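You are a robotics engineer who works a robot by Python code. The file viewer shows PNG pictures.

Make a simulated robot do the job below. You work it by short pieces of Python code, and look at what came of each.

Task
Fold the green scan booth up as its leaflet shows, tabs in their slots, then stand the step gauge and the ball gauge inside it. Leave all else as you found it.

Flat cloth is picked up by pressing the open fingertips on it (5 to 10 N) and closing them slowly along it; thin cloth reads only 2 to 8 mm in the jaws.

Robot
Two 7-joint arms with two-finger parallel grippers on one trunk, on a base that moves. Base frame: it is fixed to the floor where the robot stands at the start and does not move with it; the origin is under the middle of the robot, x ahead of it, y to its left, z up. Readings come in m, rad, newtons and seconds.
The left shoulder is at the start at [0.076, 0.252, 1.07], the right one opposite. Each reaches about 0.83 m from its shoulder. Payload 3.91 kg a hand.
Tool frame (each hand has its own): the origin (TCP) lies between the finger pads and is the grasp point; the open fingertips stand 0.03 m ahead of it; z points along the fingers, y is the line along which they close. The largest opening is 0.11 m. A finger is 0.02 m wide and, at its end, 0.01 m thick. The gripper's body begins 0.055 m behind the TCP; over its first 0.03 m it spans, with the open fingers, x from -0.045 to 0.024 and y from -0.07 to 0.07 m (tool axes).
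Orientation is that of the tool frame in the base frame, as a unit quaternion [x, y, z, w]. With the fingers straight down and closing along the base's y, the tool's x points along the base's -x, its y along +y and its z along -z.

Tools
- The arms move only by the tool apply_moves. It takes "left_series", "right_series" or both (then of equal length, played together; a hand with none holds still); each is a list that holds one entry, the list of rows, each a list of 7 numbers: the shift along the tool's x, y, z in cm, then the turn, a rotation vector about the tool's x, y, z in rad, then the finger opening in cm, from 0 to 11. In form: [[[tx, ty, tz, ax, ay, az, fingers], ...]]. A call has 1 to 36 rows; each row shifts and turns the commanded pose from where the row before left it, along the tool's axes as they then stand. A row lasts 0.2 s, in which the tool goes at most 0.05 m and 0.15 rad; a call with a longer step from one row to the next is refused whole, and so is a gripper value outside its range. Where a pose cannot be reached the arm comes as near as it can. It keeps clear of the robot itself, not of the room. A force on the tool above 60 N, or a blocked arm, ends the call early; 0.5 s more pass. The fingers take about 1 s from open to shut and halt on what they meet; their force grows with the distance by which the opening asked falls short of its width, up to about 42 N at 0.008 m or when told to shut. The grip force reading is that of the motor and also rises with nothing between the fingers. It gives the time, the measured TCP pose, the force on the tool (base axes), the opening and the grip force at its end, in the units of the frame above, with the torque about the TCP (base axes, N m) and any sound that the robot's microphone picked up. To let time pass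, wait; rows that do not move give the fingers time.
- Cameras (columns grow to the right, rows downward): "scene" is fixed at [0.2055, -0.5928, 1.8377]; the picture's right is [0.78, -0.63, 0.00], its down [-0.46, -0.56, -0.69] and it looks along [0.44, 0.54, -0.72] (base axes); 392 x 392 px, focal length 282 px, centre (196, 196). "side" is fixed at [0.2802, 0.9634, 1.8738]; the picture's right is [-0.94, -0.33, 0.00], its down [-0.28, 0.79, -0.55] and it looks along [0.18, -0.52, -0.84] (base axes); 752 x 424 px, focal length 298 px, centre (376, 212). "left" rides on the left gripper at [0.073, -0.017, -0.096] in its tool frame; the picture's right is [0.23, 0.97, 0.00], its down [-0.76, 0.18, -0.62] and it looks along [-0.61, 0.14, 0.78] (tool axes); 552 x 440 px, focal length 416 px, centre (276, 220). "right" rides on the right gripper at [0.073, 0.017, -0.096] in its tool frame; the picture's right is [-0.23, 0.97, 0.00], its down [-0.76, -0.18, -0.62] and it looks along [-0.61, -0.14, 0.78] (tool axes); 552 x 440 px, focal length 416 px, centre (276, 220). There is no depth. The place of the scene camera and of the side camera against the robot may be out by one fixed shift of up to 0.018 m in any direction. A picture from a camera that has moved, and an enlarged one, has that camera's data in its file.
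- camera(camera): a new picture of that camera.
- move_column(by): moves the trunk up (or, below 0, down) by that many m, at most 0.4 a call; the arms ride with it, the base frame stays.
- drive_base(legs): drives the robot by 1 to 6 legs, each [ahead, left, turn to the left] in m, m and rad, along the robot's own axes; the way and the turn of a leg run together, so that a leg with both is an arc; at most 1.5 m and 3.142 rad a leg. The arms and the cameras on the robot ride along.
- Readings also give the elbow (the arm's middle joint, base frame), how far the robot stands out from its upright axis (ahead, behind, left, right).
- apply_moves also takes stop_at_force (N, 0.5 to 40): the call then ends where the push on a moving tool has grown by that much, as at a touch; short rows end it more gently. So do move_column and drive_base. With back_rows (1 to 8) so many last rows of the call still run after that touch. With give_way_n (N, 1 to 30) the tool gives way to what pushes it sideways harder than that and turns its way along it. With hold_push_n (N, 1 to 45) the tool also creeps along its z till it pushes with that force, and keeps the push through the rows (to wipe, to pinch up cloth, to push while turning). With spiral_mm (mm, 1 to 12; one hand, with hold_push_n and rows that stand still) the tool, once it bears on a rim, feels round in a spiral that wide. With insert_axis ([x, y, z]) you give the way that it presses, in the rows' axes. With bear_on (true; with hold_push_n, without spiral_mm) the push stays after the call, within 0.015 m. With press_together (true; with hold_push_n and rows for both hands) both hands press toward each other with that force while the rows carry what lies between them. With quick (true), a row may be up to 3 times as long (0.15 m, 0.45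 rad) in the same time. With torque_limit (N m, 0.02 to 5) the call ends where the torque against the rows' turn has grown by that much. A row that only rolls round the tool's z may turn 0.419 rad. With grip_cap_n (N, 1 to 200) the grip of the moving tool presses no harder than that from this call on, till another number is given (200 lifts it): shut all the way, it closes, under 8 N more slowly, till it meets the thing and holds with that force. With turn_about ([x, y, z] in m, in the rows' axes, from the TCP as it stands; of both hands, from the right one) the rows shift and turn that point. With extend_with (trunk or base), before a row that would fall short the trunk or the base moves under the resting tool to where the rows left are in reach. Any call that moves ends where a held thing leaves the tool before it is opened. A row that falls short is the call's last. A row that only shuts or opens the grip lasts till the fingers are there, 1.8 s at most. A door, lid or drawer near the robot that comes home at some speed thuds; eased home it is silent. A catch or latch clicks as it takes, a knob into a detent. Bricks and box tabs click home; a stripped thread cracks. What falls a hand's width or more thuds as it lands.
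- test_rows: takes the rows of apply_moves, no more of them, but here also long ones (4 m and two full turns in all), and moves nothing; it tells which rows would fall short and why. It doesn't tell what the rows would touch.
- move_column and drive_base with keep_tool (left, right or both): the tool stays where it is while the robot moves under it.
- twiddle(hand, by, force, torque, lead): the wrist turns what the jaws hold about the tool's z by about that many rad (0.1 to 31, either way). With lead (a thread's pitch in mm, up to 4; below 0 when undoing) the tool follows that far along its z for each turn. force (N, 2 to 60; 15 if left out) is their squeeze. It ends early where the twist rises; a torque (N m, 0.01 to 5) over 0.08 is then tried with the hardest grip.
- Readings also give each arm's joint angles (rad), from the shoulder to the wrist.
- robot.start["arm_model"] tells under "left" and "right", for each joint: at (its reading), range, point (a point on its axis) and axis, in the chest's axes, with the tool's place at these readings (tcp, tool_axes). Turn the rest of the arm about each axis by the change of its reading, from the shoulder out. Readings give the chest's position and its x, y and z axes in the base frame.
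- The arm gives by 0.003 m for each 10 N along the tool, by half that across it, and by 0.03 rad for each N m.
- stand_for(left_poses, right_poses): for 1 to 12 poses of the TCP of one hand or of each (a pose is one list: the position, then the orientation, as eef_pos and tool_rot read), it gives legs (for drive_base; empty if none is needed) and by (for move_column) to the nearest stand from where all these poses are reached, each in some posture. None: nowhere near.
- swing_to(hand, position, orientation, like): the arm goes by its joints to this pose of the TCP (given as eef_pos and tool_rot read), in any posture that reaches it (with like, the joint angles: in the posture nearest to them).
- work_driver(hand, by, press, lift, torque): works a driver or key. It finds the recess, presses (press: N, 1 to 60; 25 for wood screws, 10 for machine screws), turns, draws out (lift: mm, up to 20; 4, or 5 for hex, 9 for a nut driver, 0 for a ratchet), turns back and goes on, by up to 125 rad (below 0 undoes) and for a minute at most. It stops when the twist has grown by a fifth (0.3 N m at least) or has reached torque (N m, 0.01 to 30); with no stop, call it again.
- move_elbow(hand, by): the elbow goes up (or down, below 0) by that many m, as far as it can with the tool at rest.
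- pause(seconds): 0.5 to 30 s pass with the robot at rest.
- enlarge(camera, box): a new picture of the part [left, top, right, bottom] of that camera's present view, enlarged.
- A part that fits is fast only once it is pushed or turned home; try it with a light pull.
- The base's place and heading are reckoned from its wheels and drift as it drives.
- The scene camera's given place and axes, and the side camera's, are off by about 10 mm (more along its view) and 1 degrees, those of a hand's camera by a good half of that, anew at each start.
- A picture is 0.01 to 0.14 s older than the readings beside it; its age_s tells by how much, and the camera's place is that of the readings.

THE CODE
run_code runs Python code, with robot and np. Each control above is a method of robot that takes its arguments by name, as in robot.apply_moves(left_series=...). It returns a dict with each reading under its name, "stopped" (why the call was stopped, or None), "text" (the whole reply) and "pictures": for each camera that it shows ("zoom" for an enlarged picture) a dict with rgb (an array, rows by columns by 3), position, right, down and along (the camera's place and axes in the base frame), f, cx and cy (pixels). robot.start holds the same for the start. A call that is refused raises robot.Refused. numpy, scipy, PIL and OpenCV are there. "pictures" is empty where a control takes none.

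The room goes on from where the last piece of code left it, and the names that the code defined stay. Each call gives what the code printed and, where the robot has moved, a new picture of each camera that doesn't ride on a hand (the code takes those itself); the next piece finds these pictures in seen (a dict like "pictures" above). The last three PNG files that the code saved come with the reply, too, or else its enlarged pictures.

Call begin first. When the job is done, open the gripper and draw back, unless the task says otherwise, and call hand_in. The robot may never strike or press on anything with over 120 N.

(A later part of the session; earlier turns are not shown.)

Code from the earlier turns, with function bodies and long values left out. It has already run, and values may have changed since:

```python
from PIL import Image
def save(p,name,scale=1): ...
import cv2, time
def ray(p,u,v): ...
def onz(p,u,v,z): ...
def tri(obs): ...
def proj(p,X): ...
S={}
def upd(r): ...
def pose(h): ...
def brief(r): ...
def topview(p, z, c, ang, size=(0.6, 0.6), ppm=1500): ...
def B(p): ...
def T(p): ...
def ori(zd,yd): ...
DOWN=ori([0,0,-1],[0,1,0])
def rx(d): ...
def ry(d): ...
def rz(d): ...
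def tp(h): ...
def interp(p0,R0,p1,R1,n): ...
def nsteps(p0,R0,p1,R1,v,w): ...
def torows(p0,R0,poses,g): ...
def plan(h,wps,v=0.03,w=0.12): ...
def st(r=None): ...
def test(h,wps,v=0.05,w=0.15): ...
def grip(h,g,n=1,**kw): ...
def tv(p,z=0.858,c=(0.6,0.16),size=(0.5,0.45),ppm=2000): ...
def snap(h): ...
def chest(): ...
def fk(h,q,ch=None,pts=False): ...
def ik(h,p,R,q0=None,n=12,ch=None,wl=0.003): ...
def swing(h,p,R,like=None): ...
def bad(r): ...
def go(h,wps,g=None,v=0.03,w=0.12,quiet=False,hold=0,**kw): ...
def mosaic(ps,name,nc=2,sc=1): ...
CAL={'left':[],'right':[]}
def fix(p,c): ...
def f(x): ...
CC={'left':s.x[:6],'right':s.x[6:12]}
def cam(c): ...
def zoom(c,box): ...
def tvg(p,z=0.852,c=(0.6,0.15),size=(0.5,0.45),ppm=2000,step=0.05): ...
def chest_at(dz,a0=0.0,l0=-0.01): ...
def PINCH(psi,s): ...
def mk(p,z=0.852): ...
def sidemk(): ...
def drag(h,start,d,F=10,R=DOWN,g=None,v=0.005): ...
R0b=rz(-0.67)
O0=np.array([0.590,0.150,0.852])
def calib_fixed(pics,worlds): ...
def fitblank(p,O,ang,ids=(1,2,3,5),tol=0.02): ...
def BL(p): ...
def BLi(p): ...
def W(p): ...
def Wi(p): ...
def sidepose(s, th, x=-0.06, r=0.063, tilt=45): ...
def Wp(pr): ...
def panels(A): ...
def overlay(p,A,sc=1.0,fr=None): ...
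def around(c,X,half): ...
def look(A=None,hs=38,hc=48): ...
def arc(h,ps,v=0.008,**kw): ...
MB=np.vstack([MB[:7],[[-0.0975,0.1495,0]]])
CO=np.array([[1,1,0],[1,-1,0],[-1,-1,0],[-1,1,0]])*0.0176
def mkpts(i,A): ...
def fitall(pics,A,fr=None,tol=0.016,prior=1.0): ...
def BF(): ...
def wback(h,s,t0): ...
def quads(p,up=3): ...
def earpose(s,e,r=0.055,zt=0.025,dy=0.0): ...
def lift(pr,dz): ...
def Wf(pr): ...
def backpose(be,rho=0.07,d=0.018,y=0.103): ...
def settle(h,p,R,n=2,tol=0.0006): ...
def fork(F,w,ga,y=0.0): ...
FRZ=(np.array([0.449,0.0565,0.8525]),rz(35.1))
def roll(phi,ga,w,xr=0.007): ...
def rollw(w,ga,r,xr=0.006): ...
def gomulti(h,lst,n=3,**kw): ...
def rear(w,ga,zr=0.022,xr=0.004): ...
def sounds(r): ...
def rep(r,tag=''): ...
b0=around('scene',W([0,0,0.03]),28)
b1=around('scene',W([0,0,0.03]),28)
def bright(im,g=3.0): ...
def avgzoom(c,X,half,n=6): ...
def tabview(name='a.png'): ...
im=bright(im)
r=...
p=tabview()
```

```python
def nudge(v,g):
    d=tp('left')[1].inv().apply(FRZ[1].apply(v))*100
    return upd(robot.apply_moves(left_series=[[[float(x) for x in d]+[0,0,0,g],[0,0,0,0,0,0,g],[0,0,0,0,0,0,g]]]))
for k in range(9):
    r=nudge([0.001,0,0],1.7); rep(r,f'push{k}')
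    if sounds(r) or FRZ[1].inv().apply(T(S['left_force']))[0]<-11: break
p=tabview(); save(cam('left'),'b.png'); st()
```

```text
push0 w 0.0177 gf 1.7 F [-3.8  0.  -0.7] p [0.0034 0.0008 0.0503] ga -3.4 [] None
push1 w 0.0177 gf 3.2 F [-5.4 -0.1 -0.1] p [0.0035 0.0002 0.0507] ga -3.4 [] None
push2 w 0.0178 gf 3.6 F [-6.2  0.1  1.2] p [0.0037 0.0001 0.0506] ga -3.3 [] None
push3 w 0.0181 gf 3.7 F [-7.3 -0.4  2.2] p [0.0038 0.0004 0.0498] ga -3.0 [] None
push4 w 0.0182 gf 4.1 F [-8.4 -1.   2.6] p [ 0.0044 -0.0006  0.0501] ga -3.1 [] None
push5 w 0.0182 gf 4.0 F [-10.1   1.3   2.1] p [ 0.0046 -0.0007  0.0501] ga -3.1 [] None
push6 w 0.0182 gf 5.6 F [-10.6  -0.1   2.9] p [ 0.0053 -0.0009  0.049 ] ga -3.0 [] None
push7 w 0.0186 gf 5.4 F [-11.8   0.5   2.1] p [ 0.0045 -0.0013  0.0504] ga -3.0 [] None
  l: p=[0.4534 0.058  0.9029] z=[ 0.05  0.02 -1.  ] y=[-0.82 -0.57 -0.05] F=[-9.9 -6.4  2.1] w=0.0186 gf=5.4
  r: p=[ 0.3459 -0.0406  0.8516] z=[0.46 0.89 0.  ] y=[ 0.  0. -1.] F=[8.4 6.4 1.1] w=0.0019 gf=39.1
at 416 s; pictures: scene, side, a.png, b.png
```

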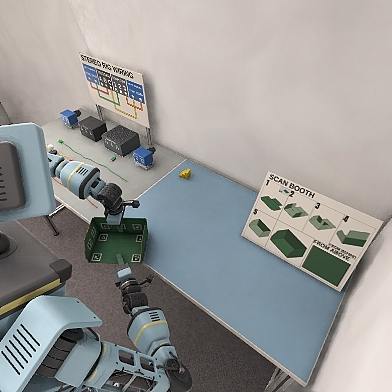

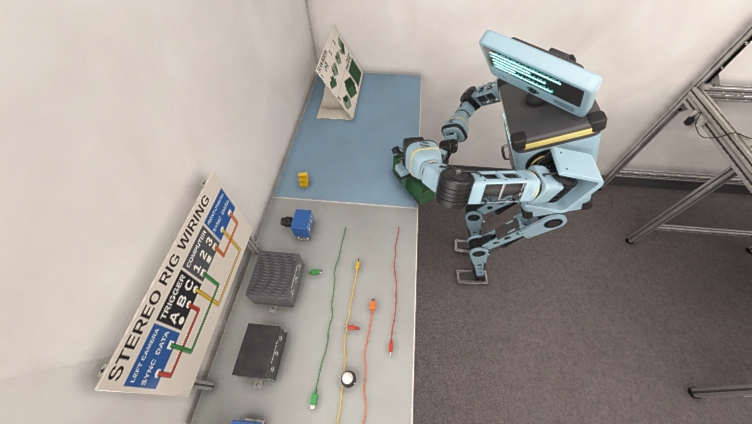

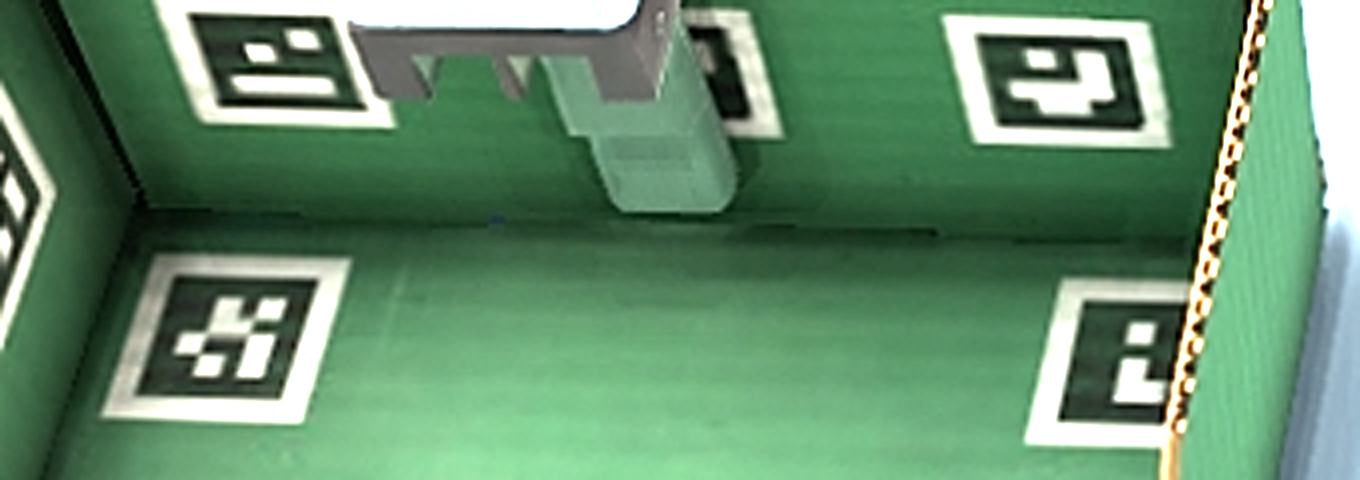

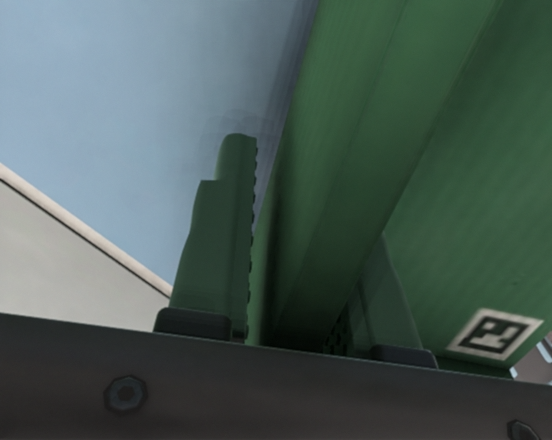

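```python
for k in range(6):
    r=nudge([0,0,-0.001],1.7); rep(r,f'down{k}')
    if sounds(r) or FRZ[1].inv().apply(T(S['left_force']))[2]>12: break
p=tabview(); save(cam('left'),'b.png'); st()
```

```text
down0 w 0.0186 gf 6.2 F [-12.3  -2.6   1.6] p [ 0.0049 -0.0011  0.0504] ga -3.0 [] None
down1 w 0.0187 gf 5.3 F [-11.   -1.8   3.9] p [ 0.0049 -0.001   0.0504] ga -3.0 [] None
down2 w 0.0187 gf 5.6 F [-11.2  -1.1   6.9] p [ 0.0071 -0.0001  0.0497] ga -3.0 [] None
down3 w 0.0183 gf 4.7 F [-10.9   0.5   7.5] p [ 0.0071 -0.0001  0.0496] ga -3.0 [] None
down4 w 0.0186 gf 5.2 F [-11.3   1.1   8.4] p [ 0.0063 -0.0003  0.048 ] ga -3.0 [] None
down5 w 0.0183 gf 5.4 F [-11.1   1.5   8.8] p [ 0.0072 -0.0005  0.0481] ga -3.0 [] None
  l: p=[0.4552 0.0603 0.9006] z=[ 0.05  0.02 -1.  ] y=[-0.81 -0.58 -0.05] F=[-9.9 -5.2  8.8] w=0.0183 gf=5.4
  r: p=[ 0.3461 -0.0403  0.8516] z=[0.46 0.89 0.  ] y=[ 0.  0. -1.] F=[9.8 6.  0.5] w=0.0019 gf=38.2
at 421 s; pictures: scene, side, a.png, b.png
```

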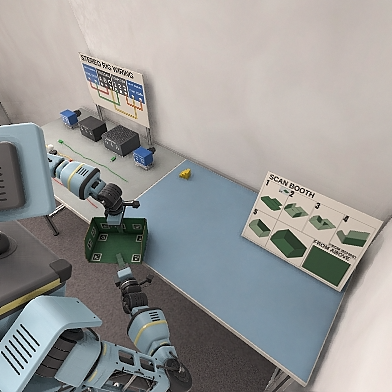

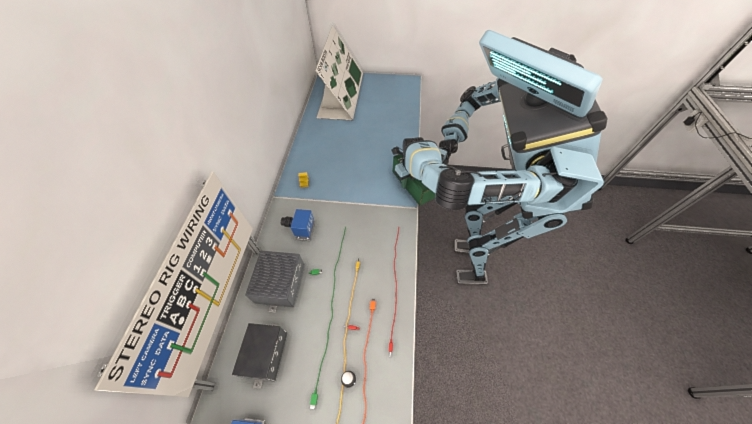

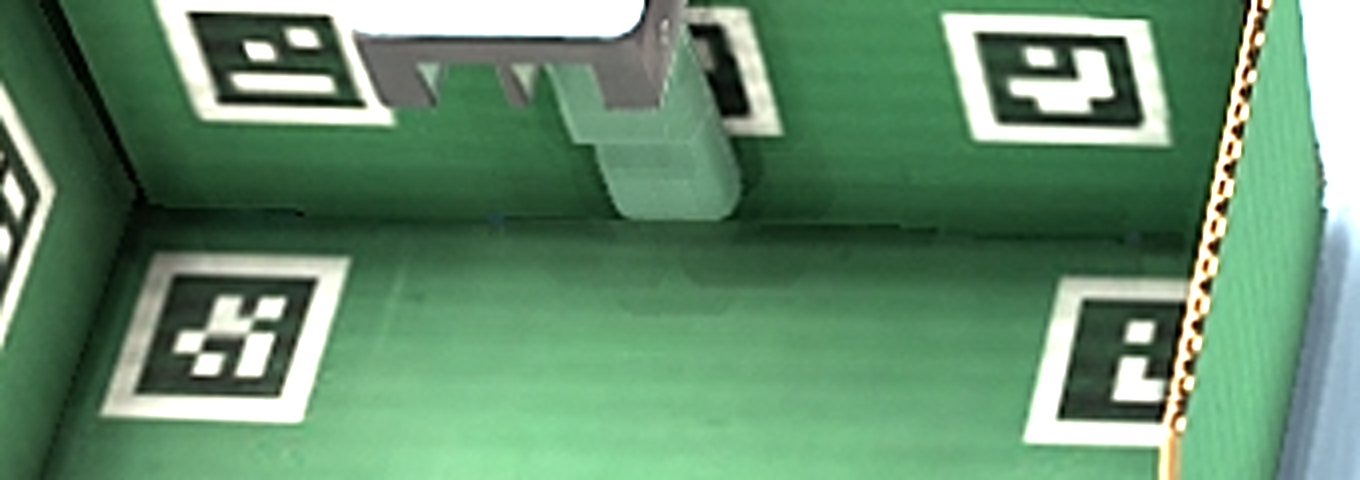

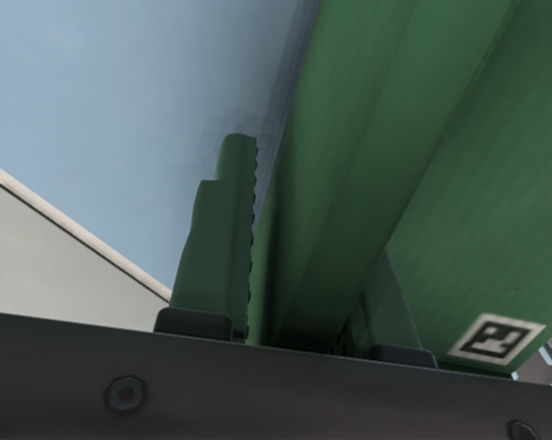

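```python
r=nudge([-0.010,0,0.005],1.7); rep(r,'off')
r=grip('left',2.6,3); rep(r,'open')
r=grip('left',4.0,3); rep(r,'open')
go('left',[Wf(fork((-0.02,0.125),0.04,0))],v=0.015,stop_at_force=6)
p=tabview(); a,b=look(dict(wl=90,wr=90,el=90,er=90,b=90,t1=90,t2=90))
```

```text
off w 0.0173 gf 0.1 F [-0.   0.6 -0.7] p [0.001  0.0001 0.0496] ga -3.9 [] None
open w 0.0262 gf 0.2 F [-0.2 -0.6 -0.3] p [0.0009 0.0002 0.0498] ga -3.8 [] None
open w 0.0402 gf 0.2 F [-0.1 -0.1  0.1] p [0.0009 0.0002 0.05  ] ga -3.8 [] None
stopped: None | left joints allow a turn about the tool's z of: [3.316, -3.142] / stops so far: 1, the hardest at 71 N
  l: p=[0.4491 0.0547 1.006 ] z=[-0.01  0.   -1.  ] y=[-0.82 -0.57  0.  ] F=[ 0.6  0.4 -0.1] w=0.0402 gf=0.0
  r: p=[ 0.3449 -0.0436  0.8519] z=[0.45 0.89 0.  ] y=[ 0.  0. -1.] F=[-0.1 -0.6  2.3] w=0.0019 gf=38.9
at 428 s; pictures: scene, side, a.png, s1.png, s2.png
```

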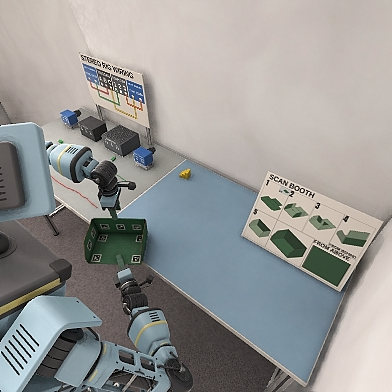

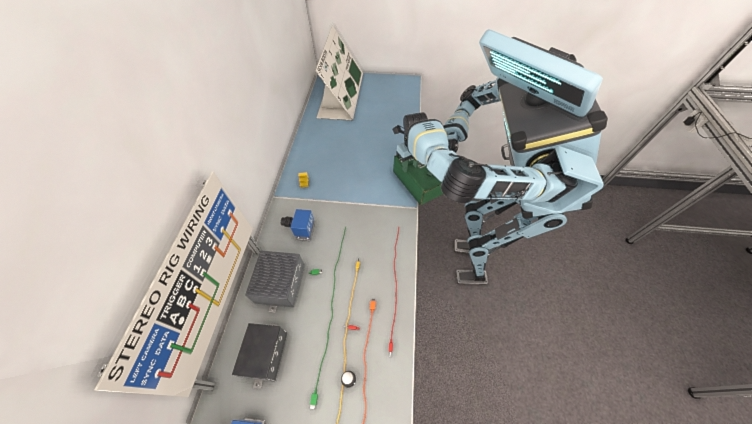

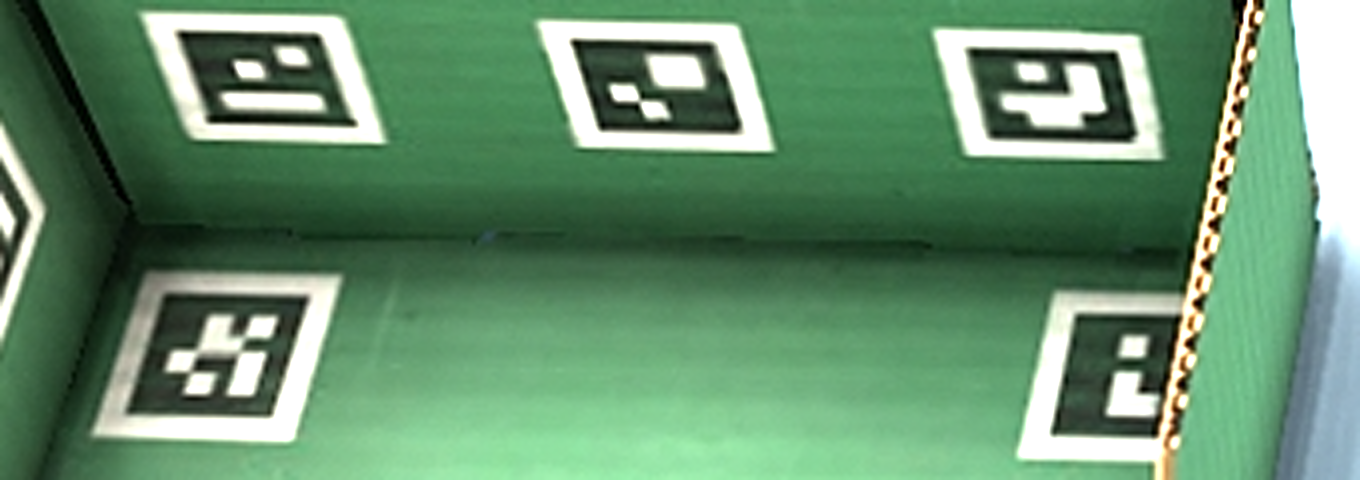

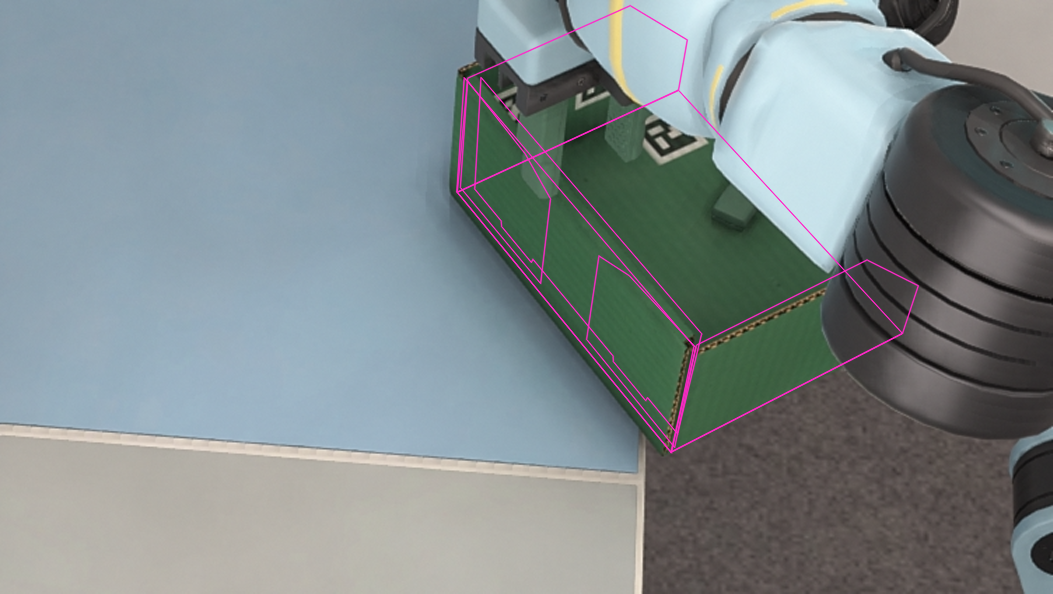

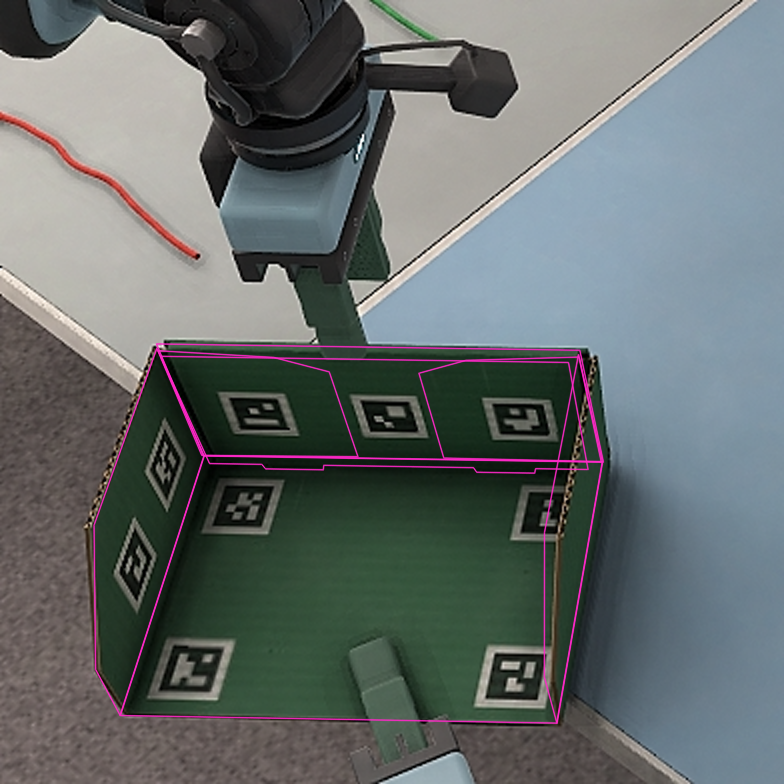

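```python
LK=(np.array([-0.06,0.0,0.085]),ry(-12)*DOWN)
go('left',[Wf((np.array([-0.06,0,0.16]),ry(-12)*DOWN))],g=0,quiet=True,stop_at_force=6)
go('left',[Wf(LK)],v=0.015,stop_at_force=4)
def hz(h,X,half,g=2.0,n=3):
    c=cam(h);u,v=proj(c,B(X));ps=[zoom(h,[u-half,v-half*0.8,u+half,v+half*0.8]) for i in range(n)]
    return bright(np.mean([q['rgb'] for q in ps],0),g)
save(cam('left'),'a.png',1.4)
mosaic([hz('left',W([-0.005,s*0.057,0.003]),55)[::-1,::-1] for s in(1,-1)],'b.png',sc=1.4)
```

```text
stopped: None | left joints allow a turn about the tool's z of: [2.094, -3.84] / stops so far: 1, the hardest at 71 N
  l: p=[0.4007 0.0229 0.9374] z=[ 0.17  0.12 -0.98] y=[-0.57  0.82  0.  ] F=[ 1.   0.7 -0.3] w=0.0 gf=0.0
  r: p=[ 0.3448 -0.0436  0.852 ] z=[0.45 0.89 0.  ] y=[ 0.  0. -1.] F=[-0.2  0.1  0.7] w=0.0019 gf=38.9
at 435 s; pictures: scene, side, a.png, b.png
```

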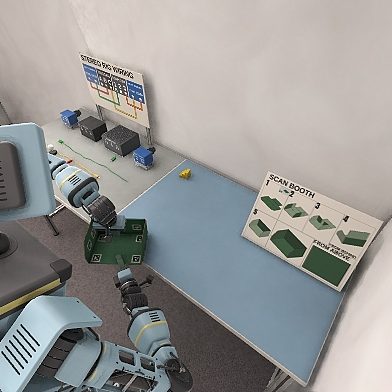

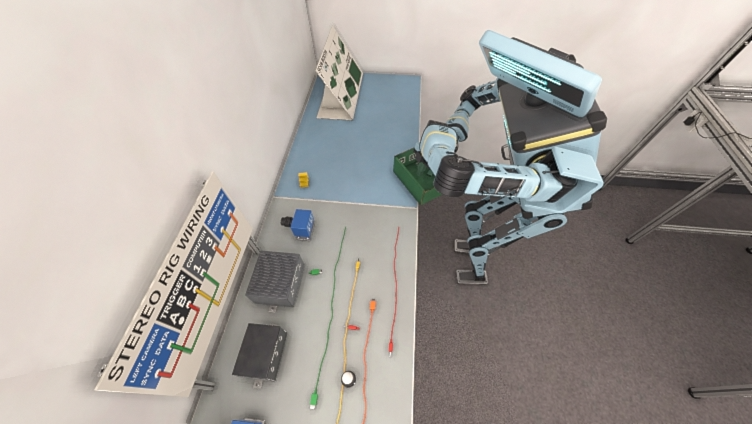

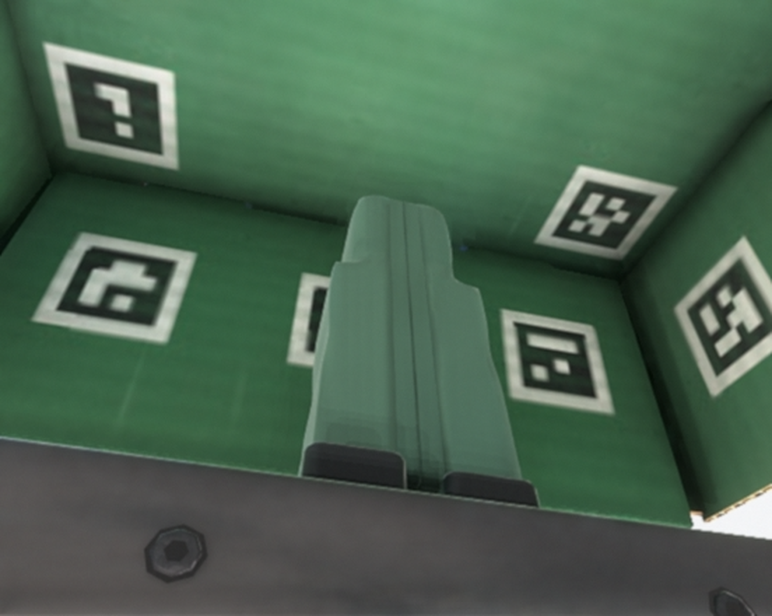

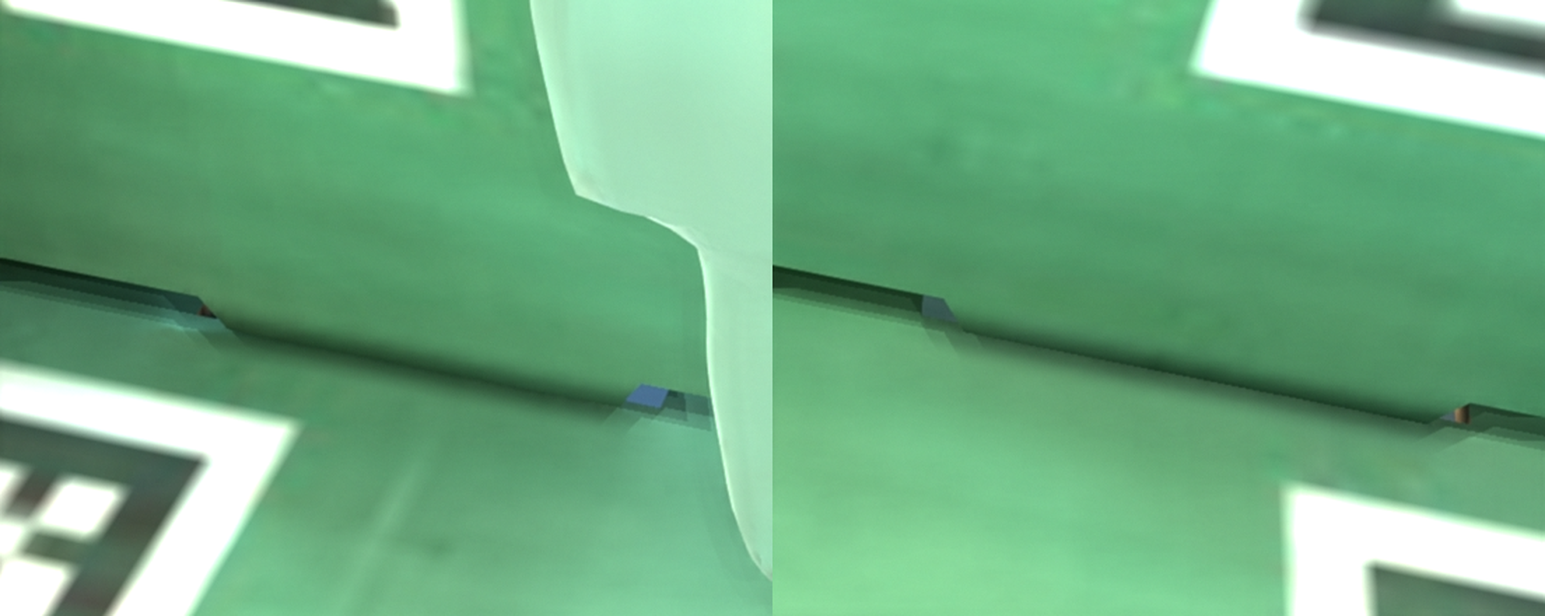

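```python
def rect(p,fr,c,size=(0.07,0.035),ppm=16000,z=0):
    Wd,H=int(size[0]*ppm),int(size[1]*ppm);uu,vv=np.meshgrid(np.arange(Wd),np.arange(H))
    P=np.stack([c[0]+(H/2-vv)/ppm,c[1]+(Wd/2-uu)/ppm,0*uu+z],-1).reshape(-1,3)
    X=B(fr[0]+fr[1].apply(P));d=X-p['position'];zz=d@p['along']
    mu=(p['cx']+p['f']*(d@p['right'])/zz-.5).reshape(H,Wd);mv=(p['cy']+p['f']*(d@p['down'])/zz-.5).reshape(H,Wd)
    im=cv2.remap(p['rgb'].astype('f4'),mu.astype('f4'),mv.astype('f4'),cv2.INTER_CUBIC);return im
def ticks(im,c,ppm=16000):
    H=im.shape[0]
    for k in range(-20,6):
        v=int(H/2-(k/1000-c[0])*ppm);cv2.line(im,(0,v),(25 if k%5==0 else 10,v),(255,0,0),1)
        if k%5==0: cv2.putText(im,str(k),(28,v+4),0,0.5,(255,0,0),1)
    return im
def tabrect(name):
    c=cam('left');fr,_,_=fitall([c],dict(wl=90,wr=90),tol=0.008,prior=0.5);out=[]
    for s in(1,-1):
        u,v=proj(c,B(fr[0]+fr[1].apply([-0.008,s*0.06,0])));z=zoom('left',[u-70,v-56,u+70,v+56])
        out.append(ticks(bright(rect(z,fr,(-0.008,s*0.06)),2),(-0.008,0)))
    mosaic(out,name,nc=1)
tabrect('a.png')
p0_=fix(CAL['right'][4],CC['right']);p1_=fix(CAL['left'][4],CC['left'])
mosaic([ticks(bright(rect(p1_,(O0,R0b),(-0.008,0.06)),1.2),(-0.008,0)),ticks(bright(rect(p0_,(O0,R0b),(-0.008,-0.06)),1.2),(-0.008,0))],'b.png',nc=1)
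```

```text
ids [2] dpos [ 0.001  -0.0024  0.0007] drot [ 0.1  0.3 -0.4] wl,wr [90. 90.] rms 0.3
at 435 s; pictures: a.png, b.png
```

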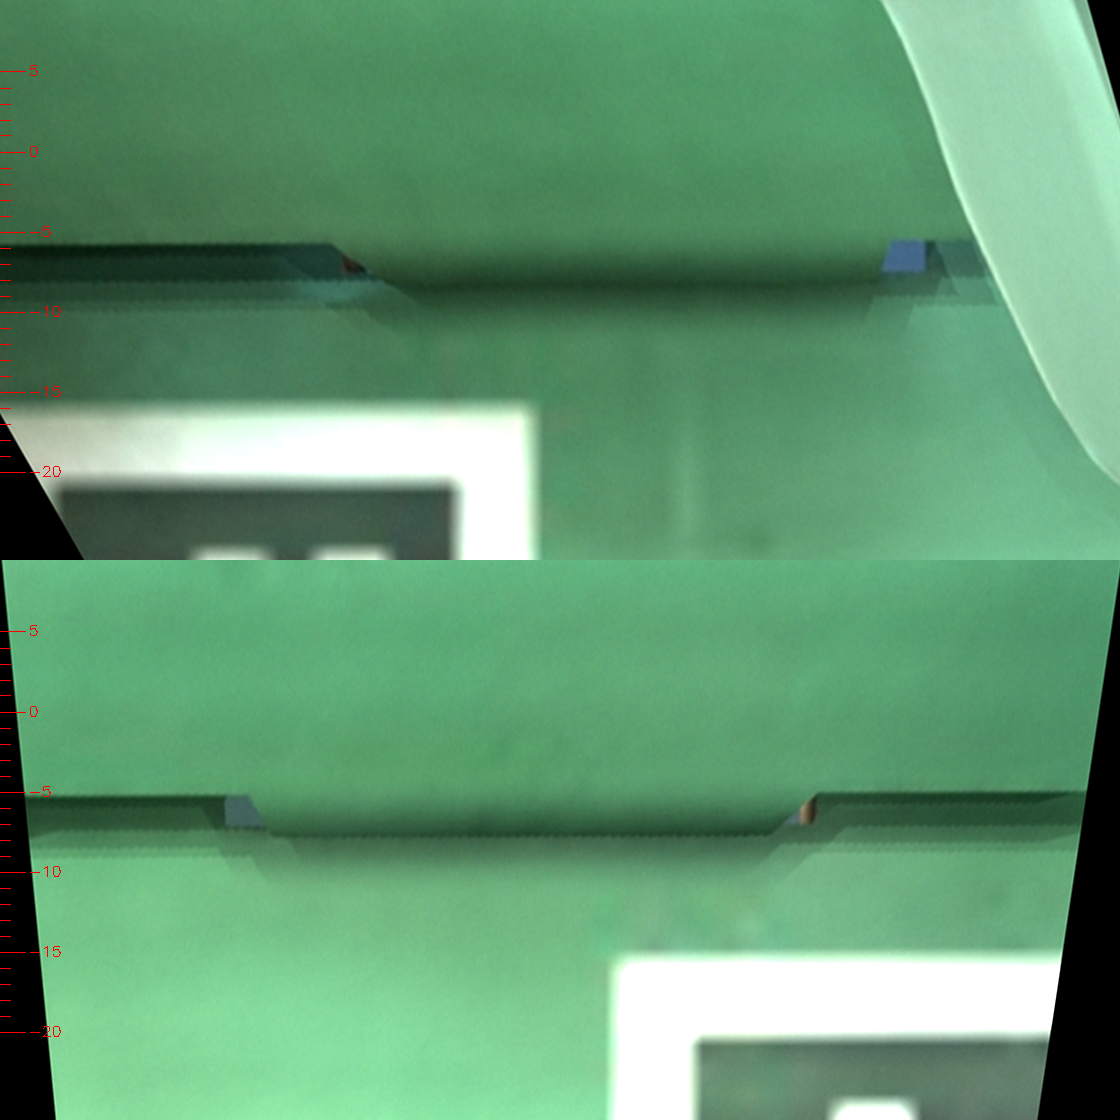

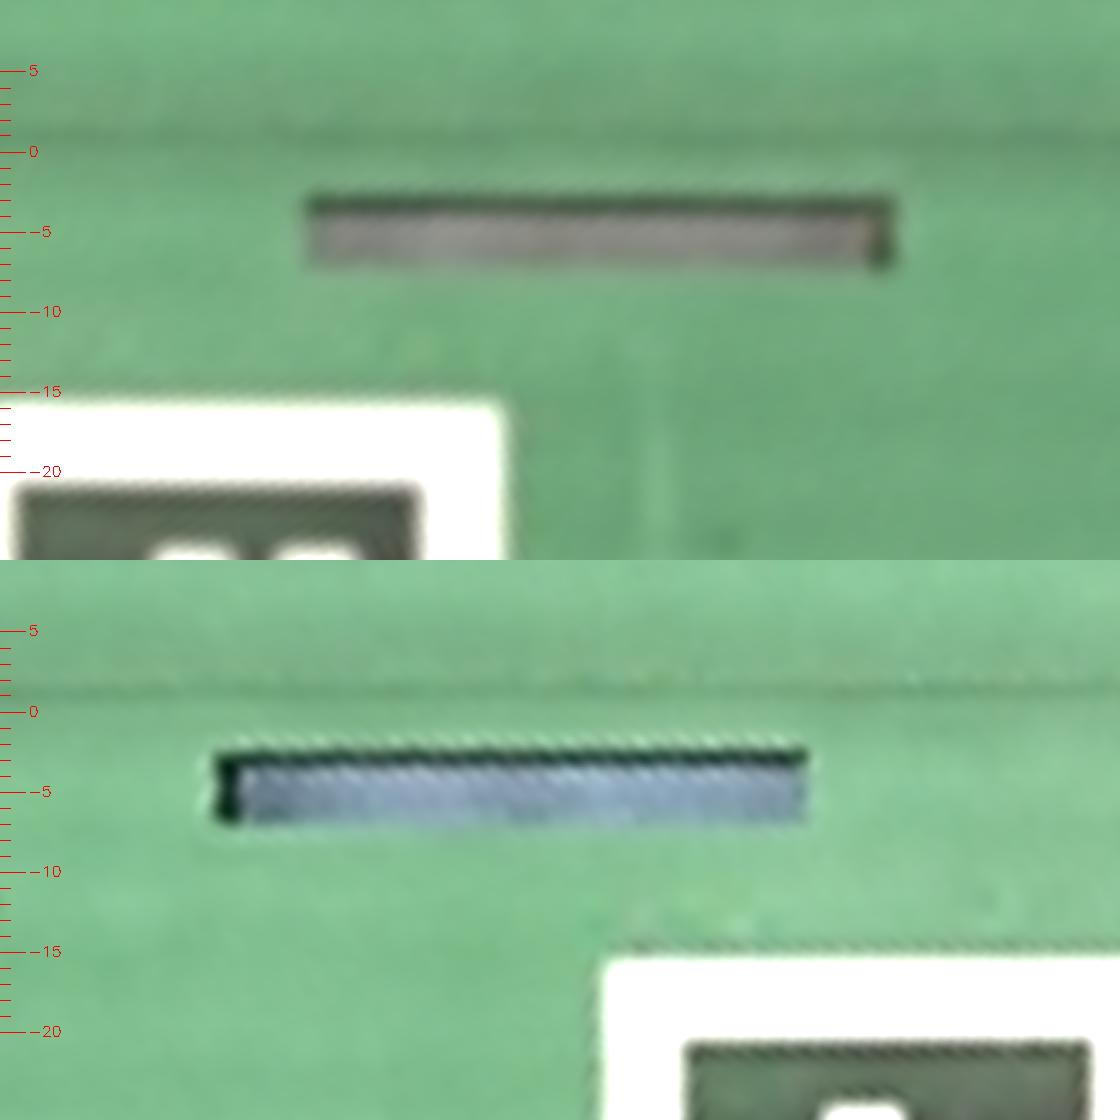

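```python
FRZ=(BF()[0]+BF()[1].apply([0.001,-0.002,0]),rz(35.0)); FRZ[0][2]=0.8525; print(FRZ[0])
go('left',[Wf((np.array([-0.06,0,0.165]),ry(-12)*DOWN)),Wf(fork((-0.0165,0.13),0.03,0))],g=3,quiet=True,stop_at_force=6)
r=go('left',[Wf(fork((-0.017,0.024),0.03,0))],v=0.015,stop_at_force=4,quiet=True); settle('left',*Wf(fork((-0.017,0.024),0.03,0))); rep(r,'in')
r=grip('left',1.4,3); rep(r,'near')
r=grip('left',0.5,4,grip_cap_n=30); rep(r,'squeeze')
p=tabview('a.png')
```

```text
[0.4536 0.0572 0.8525]
in w 0.0301 gf 0.1 F [ 0.3 -0.3 -0.9] p [-0.003   0.0013  0.0545] ga -0.0 [] None
near w 0.0138 gf 0.1 F [ 0.8 -0.1  0.4] p [-0.0029  0.0009  0.0547] ga -0.0 [] None
squeeze w 0.0087 gf 24.7 F [-1.3 -1.3 -0.5] p [-0.003   0.001   0.0547] ga -0.1 [] None
at 449 s; pictures: scene, side, a.png
```

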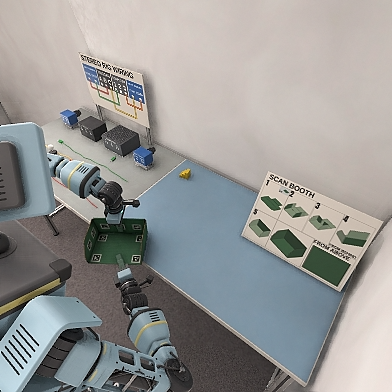

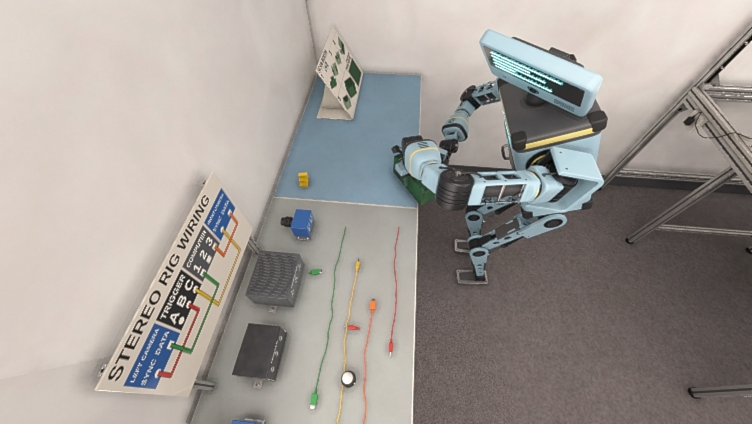

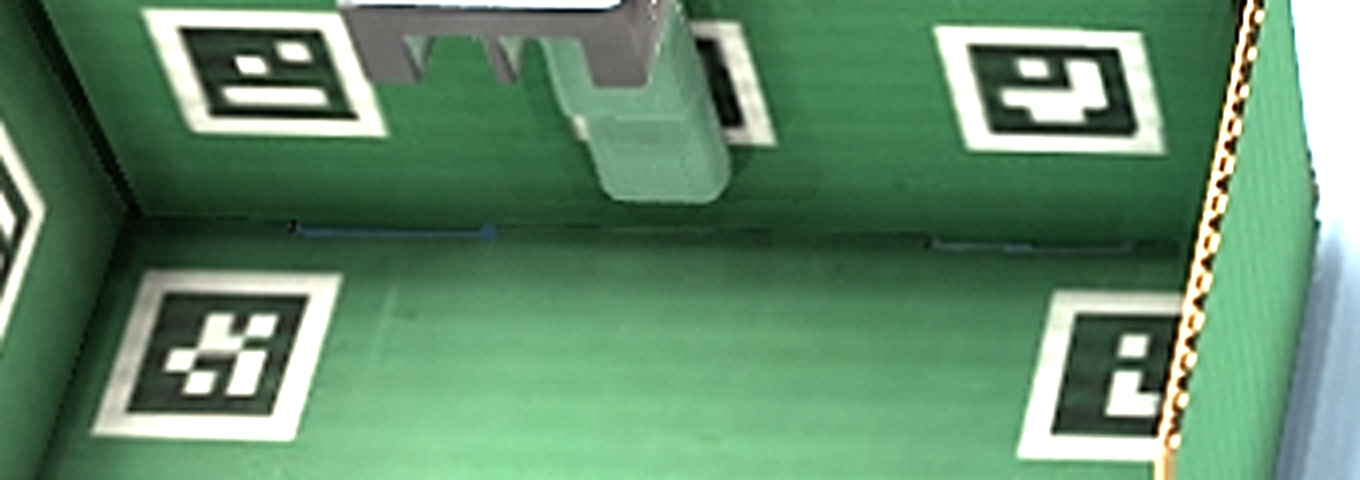

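```python
for k in range(14):
    r=nudge([0,0,-0.001],0.5); rep(r,f'down{k}')
    if sounds(r) or FRZ[1].inv().apply(T(S['left_force']))[2]>27: break
p=tabview(); save(cam('left'),'b.png'); st(r)
```

```text
down0 w 0.0087 gf 24.1 F [-0.3 -1.2  2.3] p [-0.0029  0.0009  0.0546] ga -0.1 [] None
down1 w 0.0087 gf 24.0 F [-0.3 -1.   3.7] p [-0.0029  0.0008  0.0545] ga 0.0 [] None
down2 w 0.0087 gf 24.2 F [0.3 0.8 7.4] p [-0.0029  0.0008  0.0545] ga 0.0 [] None
down3 w 0.0087 gf 24.0 F [-0.5  0.7  8.6] p [-0.0029  0.0008  0.0545] ga 0.0 [] None
down4 w 0.0087 gf 23.9 F [ 1.1  1.6 11.3] p [-0.0029  0.0008  0.0545] ga 0.0 [] None
down5 w 0.0087 gf 23.7 F [-0.8  1.1 13.5] p [-0.0029  0.0008  0.0545] ga -0.1 [] None
down6 w 0.0088 gf 24.2 F [-0.9  1.9 15. ] p [-0.0029  0.0008  0.0545] ga -0.1 [] None
down7 w 0.0088 gf 23.7 F [ 0.3 -0.2 16. ] p [-0.0029  0.0007  0.0544] ga -0.1 [] None
down8 w 0.0088 gf 24.3 F [ 0.2  2.5 16.4] p [-0.0029  0.0007  0.0544] ga -0.0 [] None
down9 w 0.0088 gf 24.3 F [-0.9  3.1 20.4] p [-0.0029  0.0007  0.0541] ga -0.1 [] None
down10 w 0.0088 gf 24.0 F [-1.7  3.6 21.2] p [-0.0029  0.0007  0.054 ] ga -0.0 [] None
down11 w 0.0088 gf 24.4 F [-2.4  3.8 21.3] p [-0.0036  0.      0.0543] ga -0.0 [] None
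down12 w 0.0089 gf 25.1 F [-1.8  4.4 24.4] p [-0.0036 -0.0001  0.0539] ga -0.0 [] None
down13 w 0.0088 gf 24.3 F [-0.5  4.4 25.3] p [-0.0038 -0.0001  0.0539] ga -0.1 ['heard: click, click'] None
stopped: None | left joints allow a turn about the tool's z of: [3.316, -2.967] / heard: click, click / stops so far: 1, the hardest at 71 N
  l: p=[0.4506 0.0549 0.9064] z=[ 0.  0. -1.] y=[-0.82 -0.57 -0.  ] F=[-2.9  3.3 25.3] w=0.0088 gf=24.3
  r: p=[ 0.3446 -0.0434  0.8522] z=[0.46 0.89 0.  ] y=[ 0.  0. -1.] F=[3.2 0.2 0.5] w=0.0019 gf=38.8
at 459 s; pictures: scene, side, a.png, b.png
```

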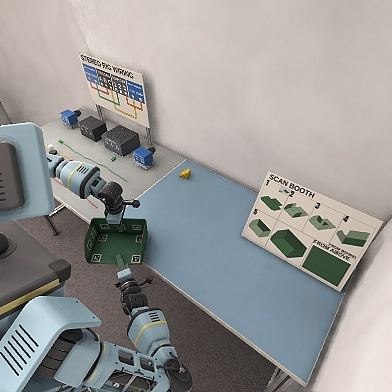

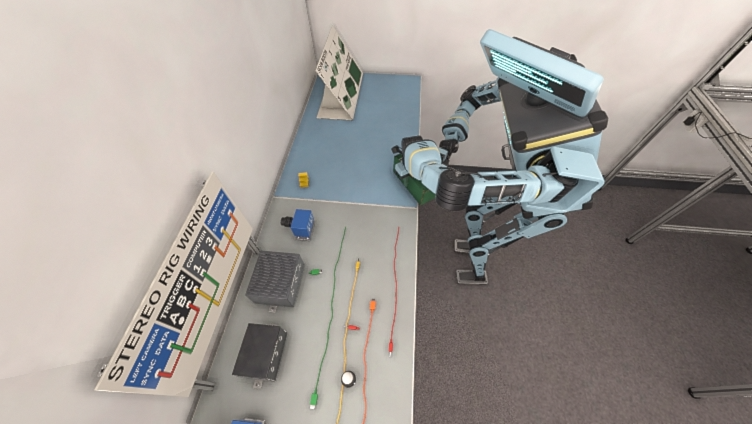

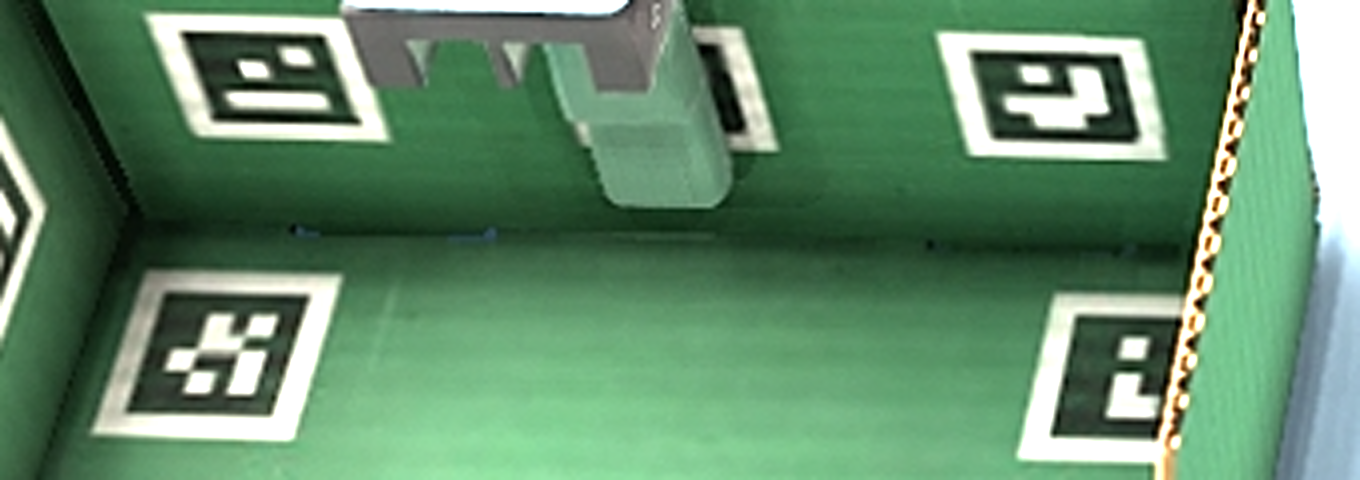

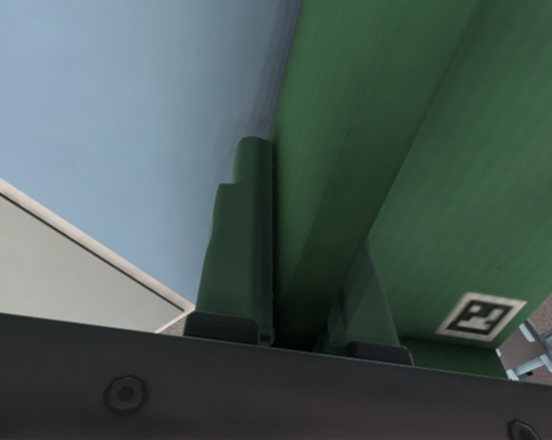

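```python
for k in range(3):
    r=nudge([0,0,-0.001],0.5); rep(r,f'down{k}')
for k in range(6):
    if FRZ[1].inv().apply(T(S['left_force']))[2]<9: break
    r=nudge([0,0,0.003],0.5); rep(r,'up')
r=grip('left',1.4,3); rep(r,'open')
r=grip('left',3.0,3); rep(r,'open')
go('left',[Wf(fork((-0.0165,0.135),0.03,0))],v=0.015,stop_at_force=6,quiet=True)
go('left',[Wf((np.array([-0.06,0,0.165]),ry(-12)*DOWN))],g=0,quiet=True,stop_at_force=6)
go('left',[Wf(LK)],v=0.015,stop_at_force=4)
tabrect('a.png'); mosaic([hz('left',W([-0.005,s*0.057,0.003]),55)[::-1,::-1] for s in(1,-1)],'b.png',sc=1.4)
```

```text
down0 w 0.0088 gf 24.3 F [-0.3  5.6 26.6] p [-0.0039 -0.0001  0.0539] ga -0.1 [] None
down1 w 0.0088 gf 25.7 F [-0.4  4.7 29.2] p [-0.0039 -0.0001  0.0539] ga -0.1 [] None
down2 w 0.0089 gf 24.7 F [-0.2  7.9 32.6] p [-0.0039  0.0003  0.0531] ga -0.0 [] None
up w 0.0088 gf 24.7 F [-2.9  6.2 26. ] p [-0.0038  0.0003  0.053 ] ga 0.1 [] None
up w 0.0088 gf 24.5 F [-2.8  1.7 20.2] p [-0.0037  0.0002  0.053 ] ga 0.1 [] None
up w 0.0088 gf 25.1 F [-1.9 -0.2 13. ] p [-0.0037  0.0002  0.053 ] ga 0.1 [] None
up w 0.0088 gf 25.3 F [-1.7 -1.4  5.3] p [-0.0036  0.0003  0.053 ] ga 0.1 [] None
open w 0.0145 gf 0.0 F [ 0.8  0.7 -0.5] p [-0.0034  0.0002  0.0536] ga 0.0 [] None
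open w 0.03 gf 0.1 F [ 0.3 -0.4 -0.3] p [-0.0035  0.0001  0.0527] ga 0.0 [] None
stopped: None | left joints allow a turn about the tool's z of: [2.094, -3.84] / stops so far: 1, the hardest at 71 N
  l: p=[0.404  0.0219 0.9383] z=[ 0.17  0.12 -0.98] y=[-0.58  0.82  0.  ] F=[-0.5  0.2  0.6] w=0.0 gf=25.0
  r: p=[ 0.3448 -0.0435  0.8519] z=[0.45 0.89 0.  ] y=[ 0.  0. -1.] F=[ 0.2 -0.   1.5] w=0.0019 gf=39.4
ids [2] dpos [-0.0003 -0.0009 -0.0001] drot [ 0.2  0.3 -0.6] wl,wr [90. 90.] rms 0.3
at 478 s; pictures: scene, side, a.png, b.png
```

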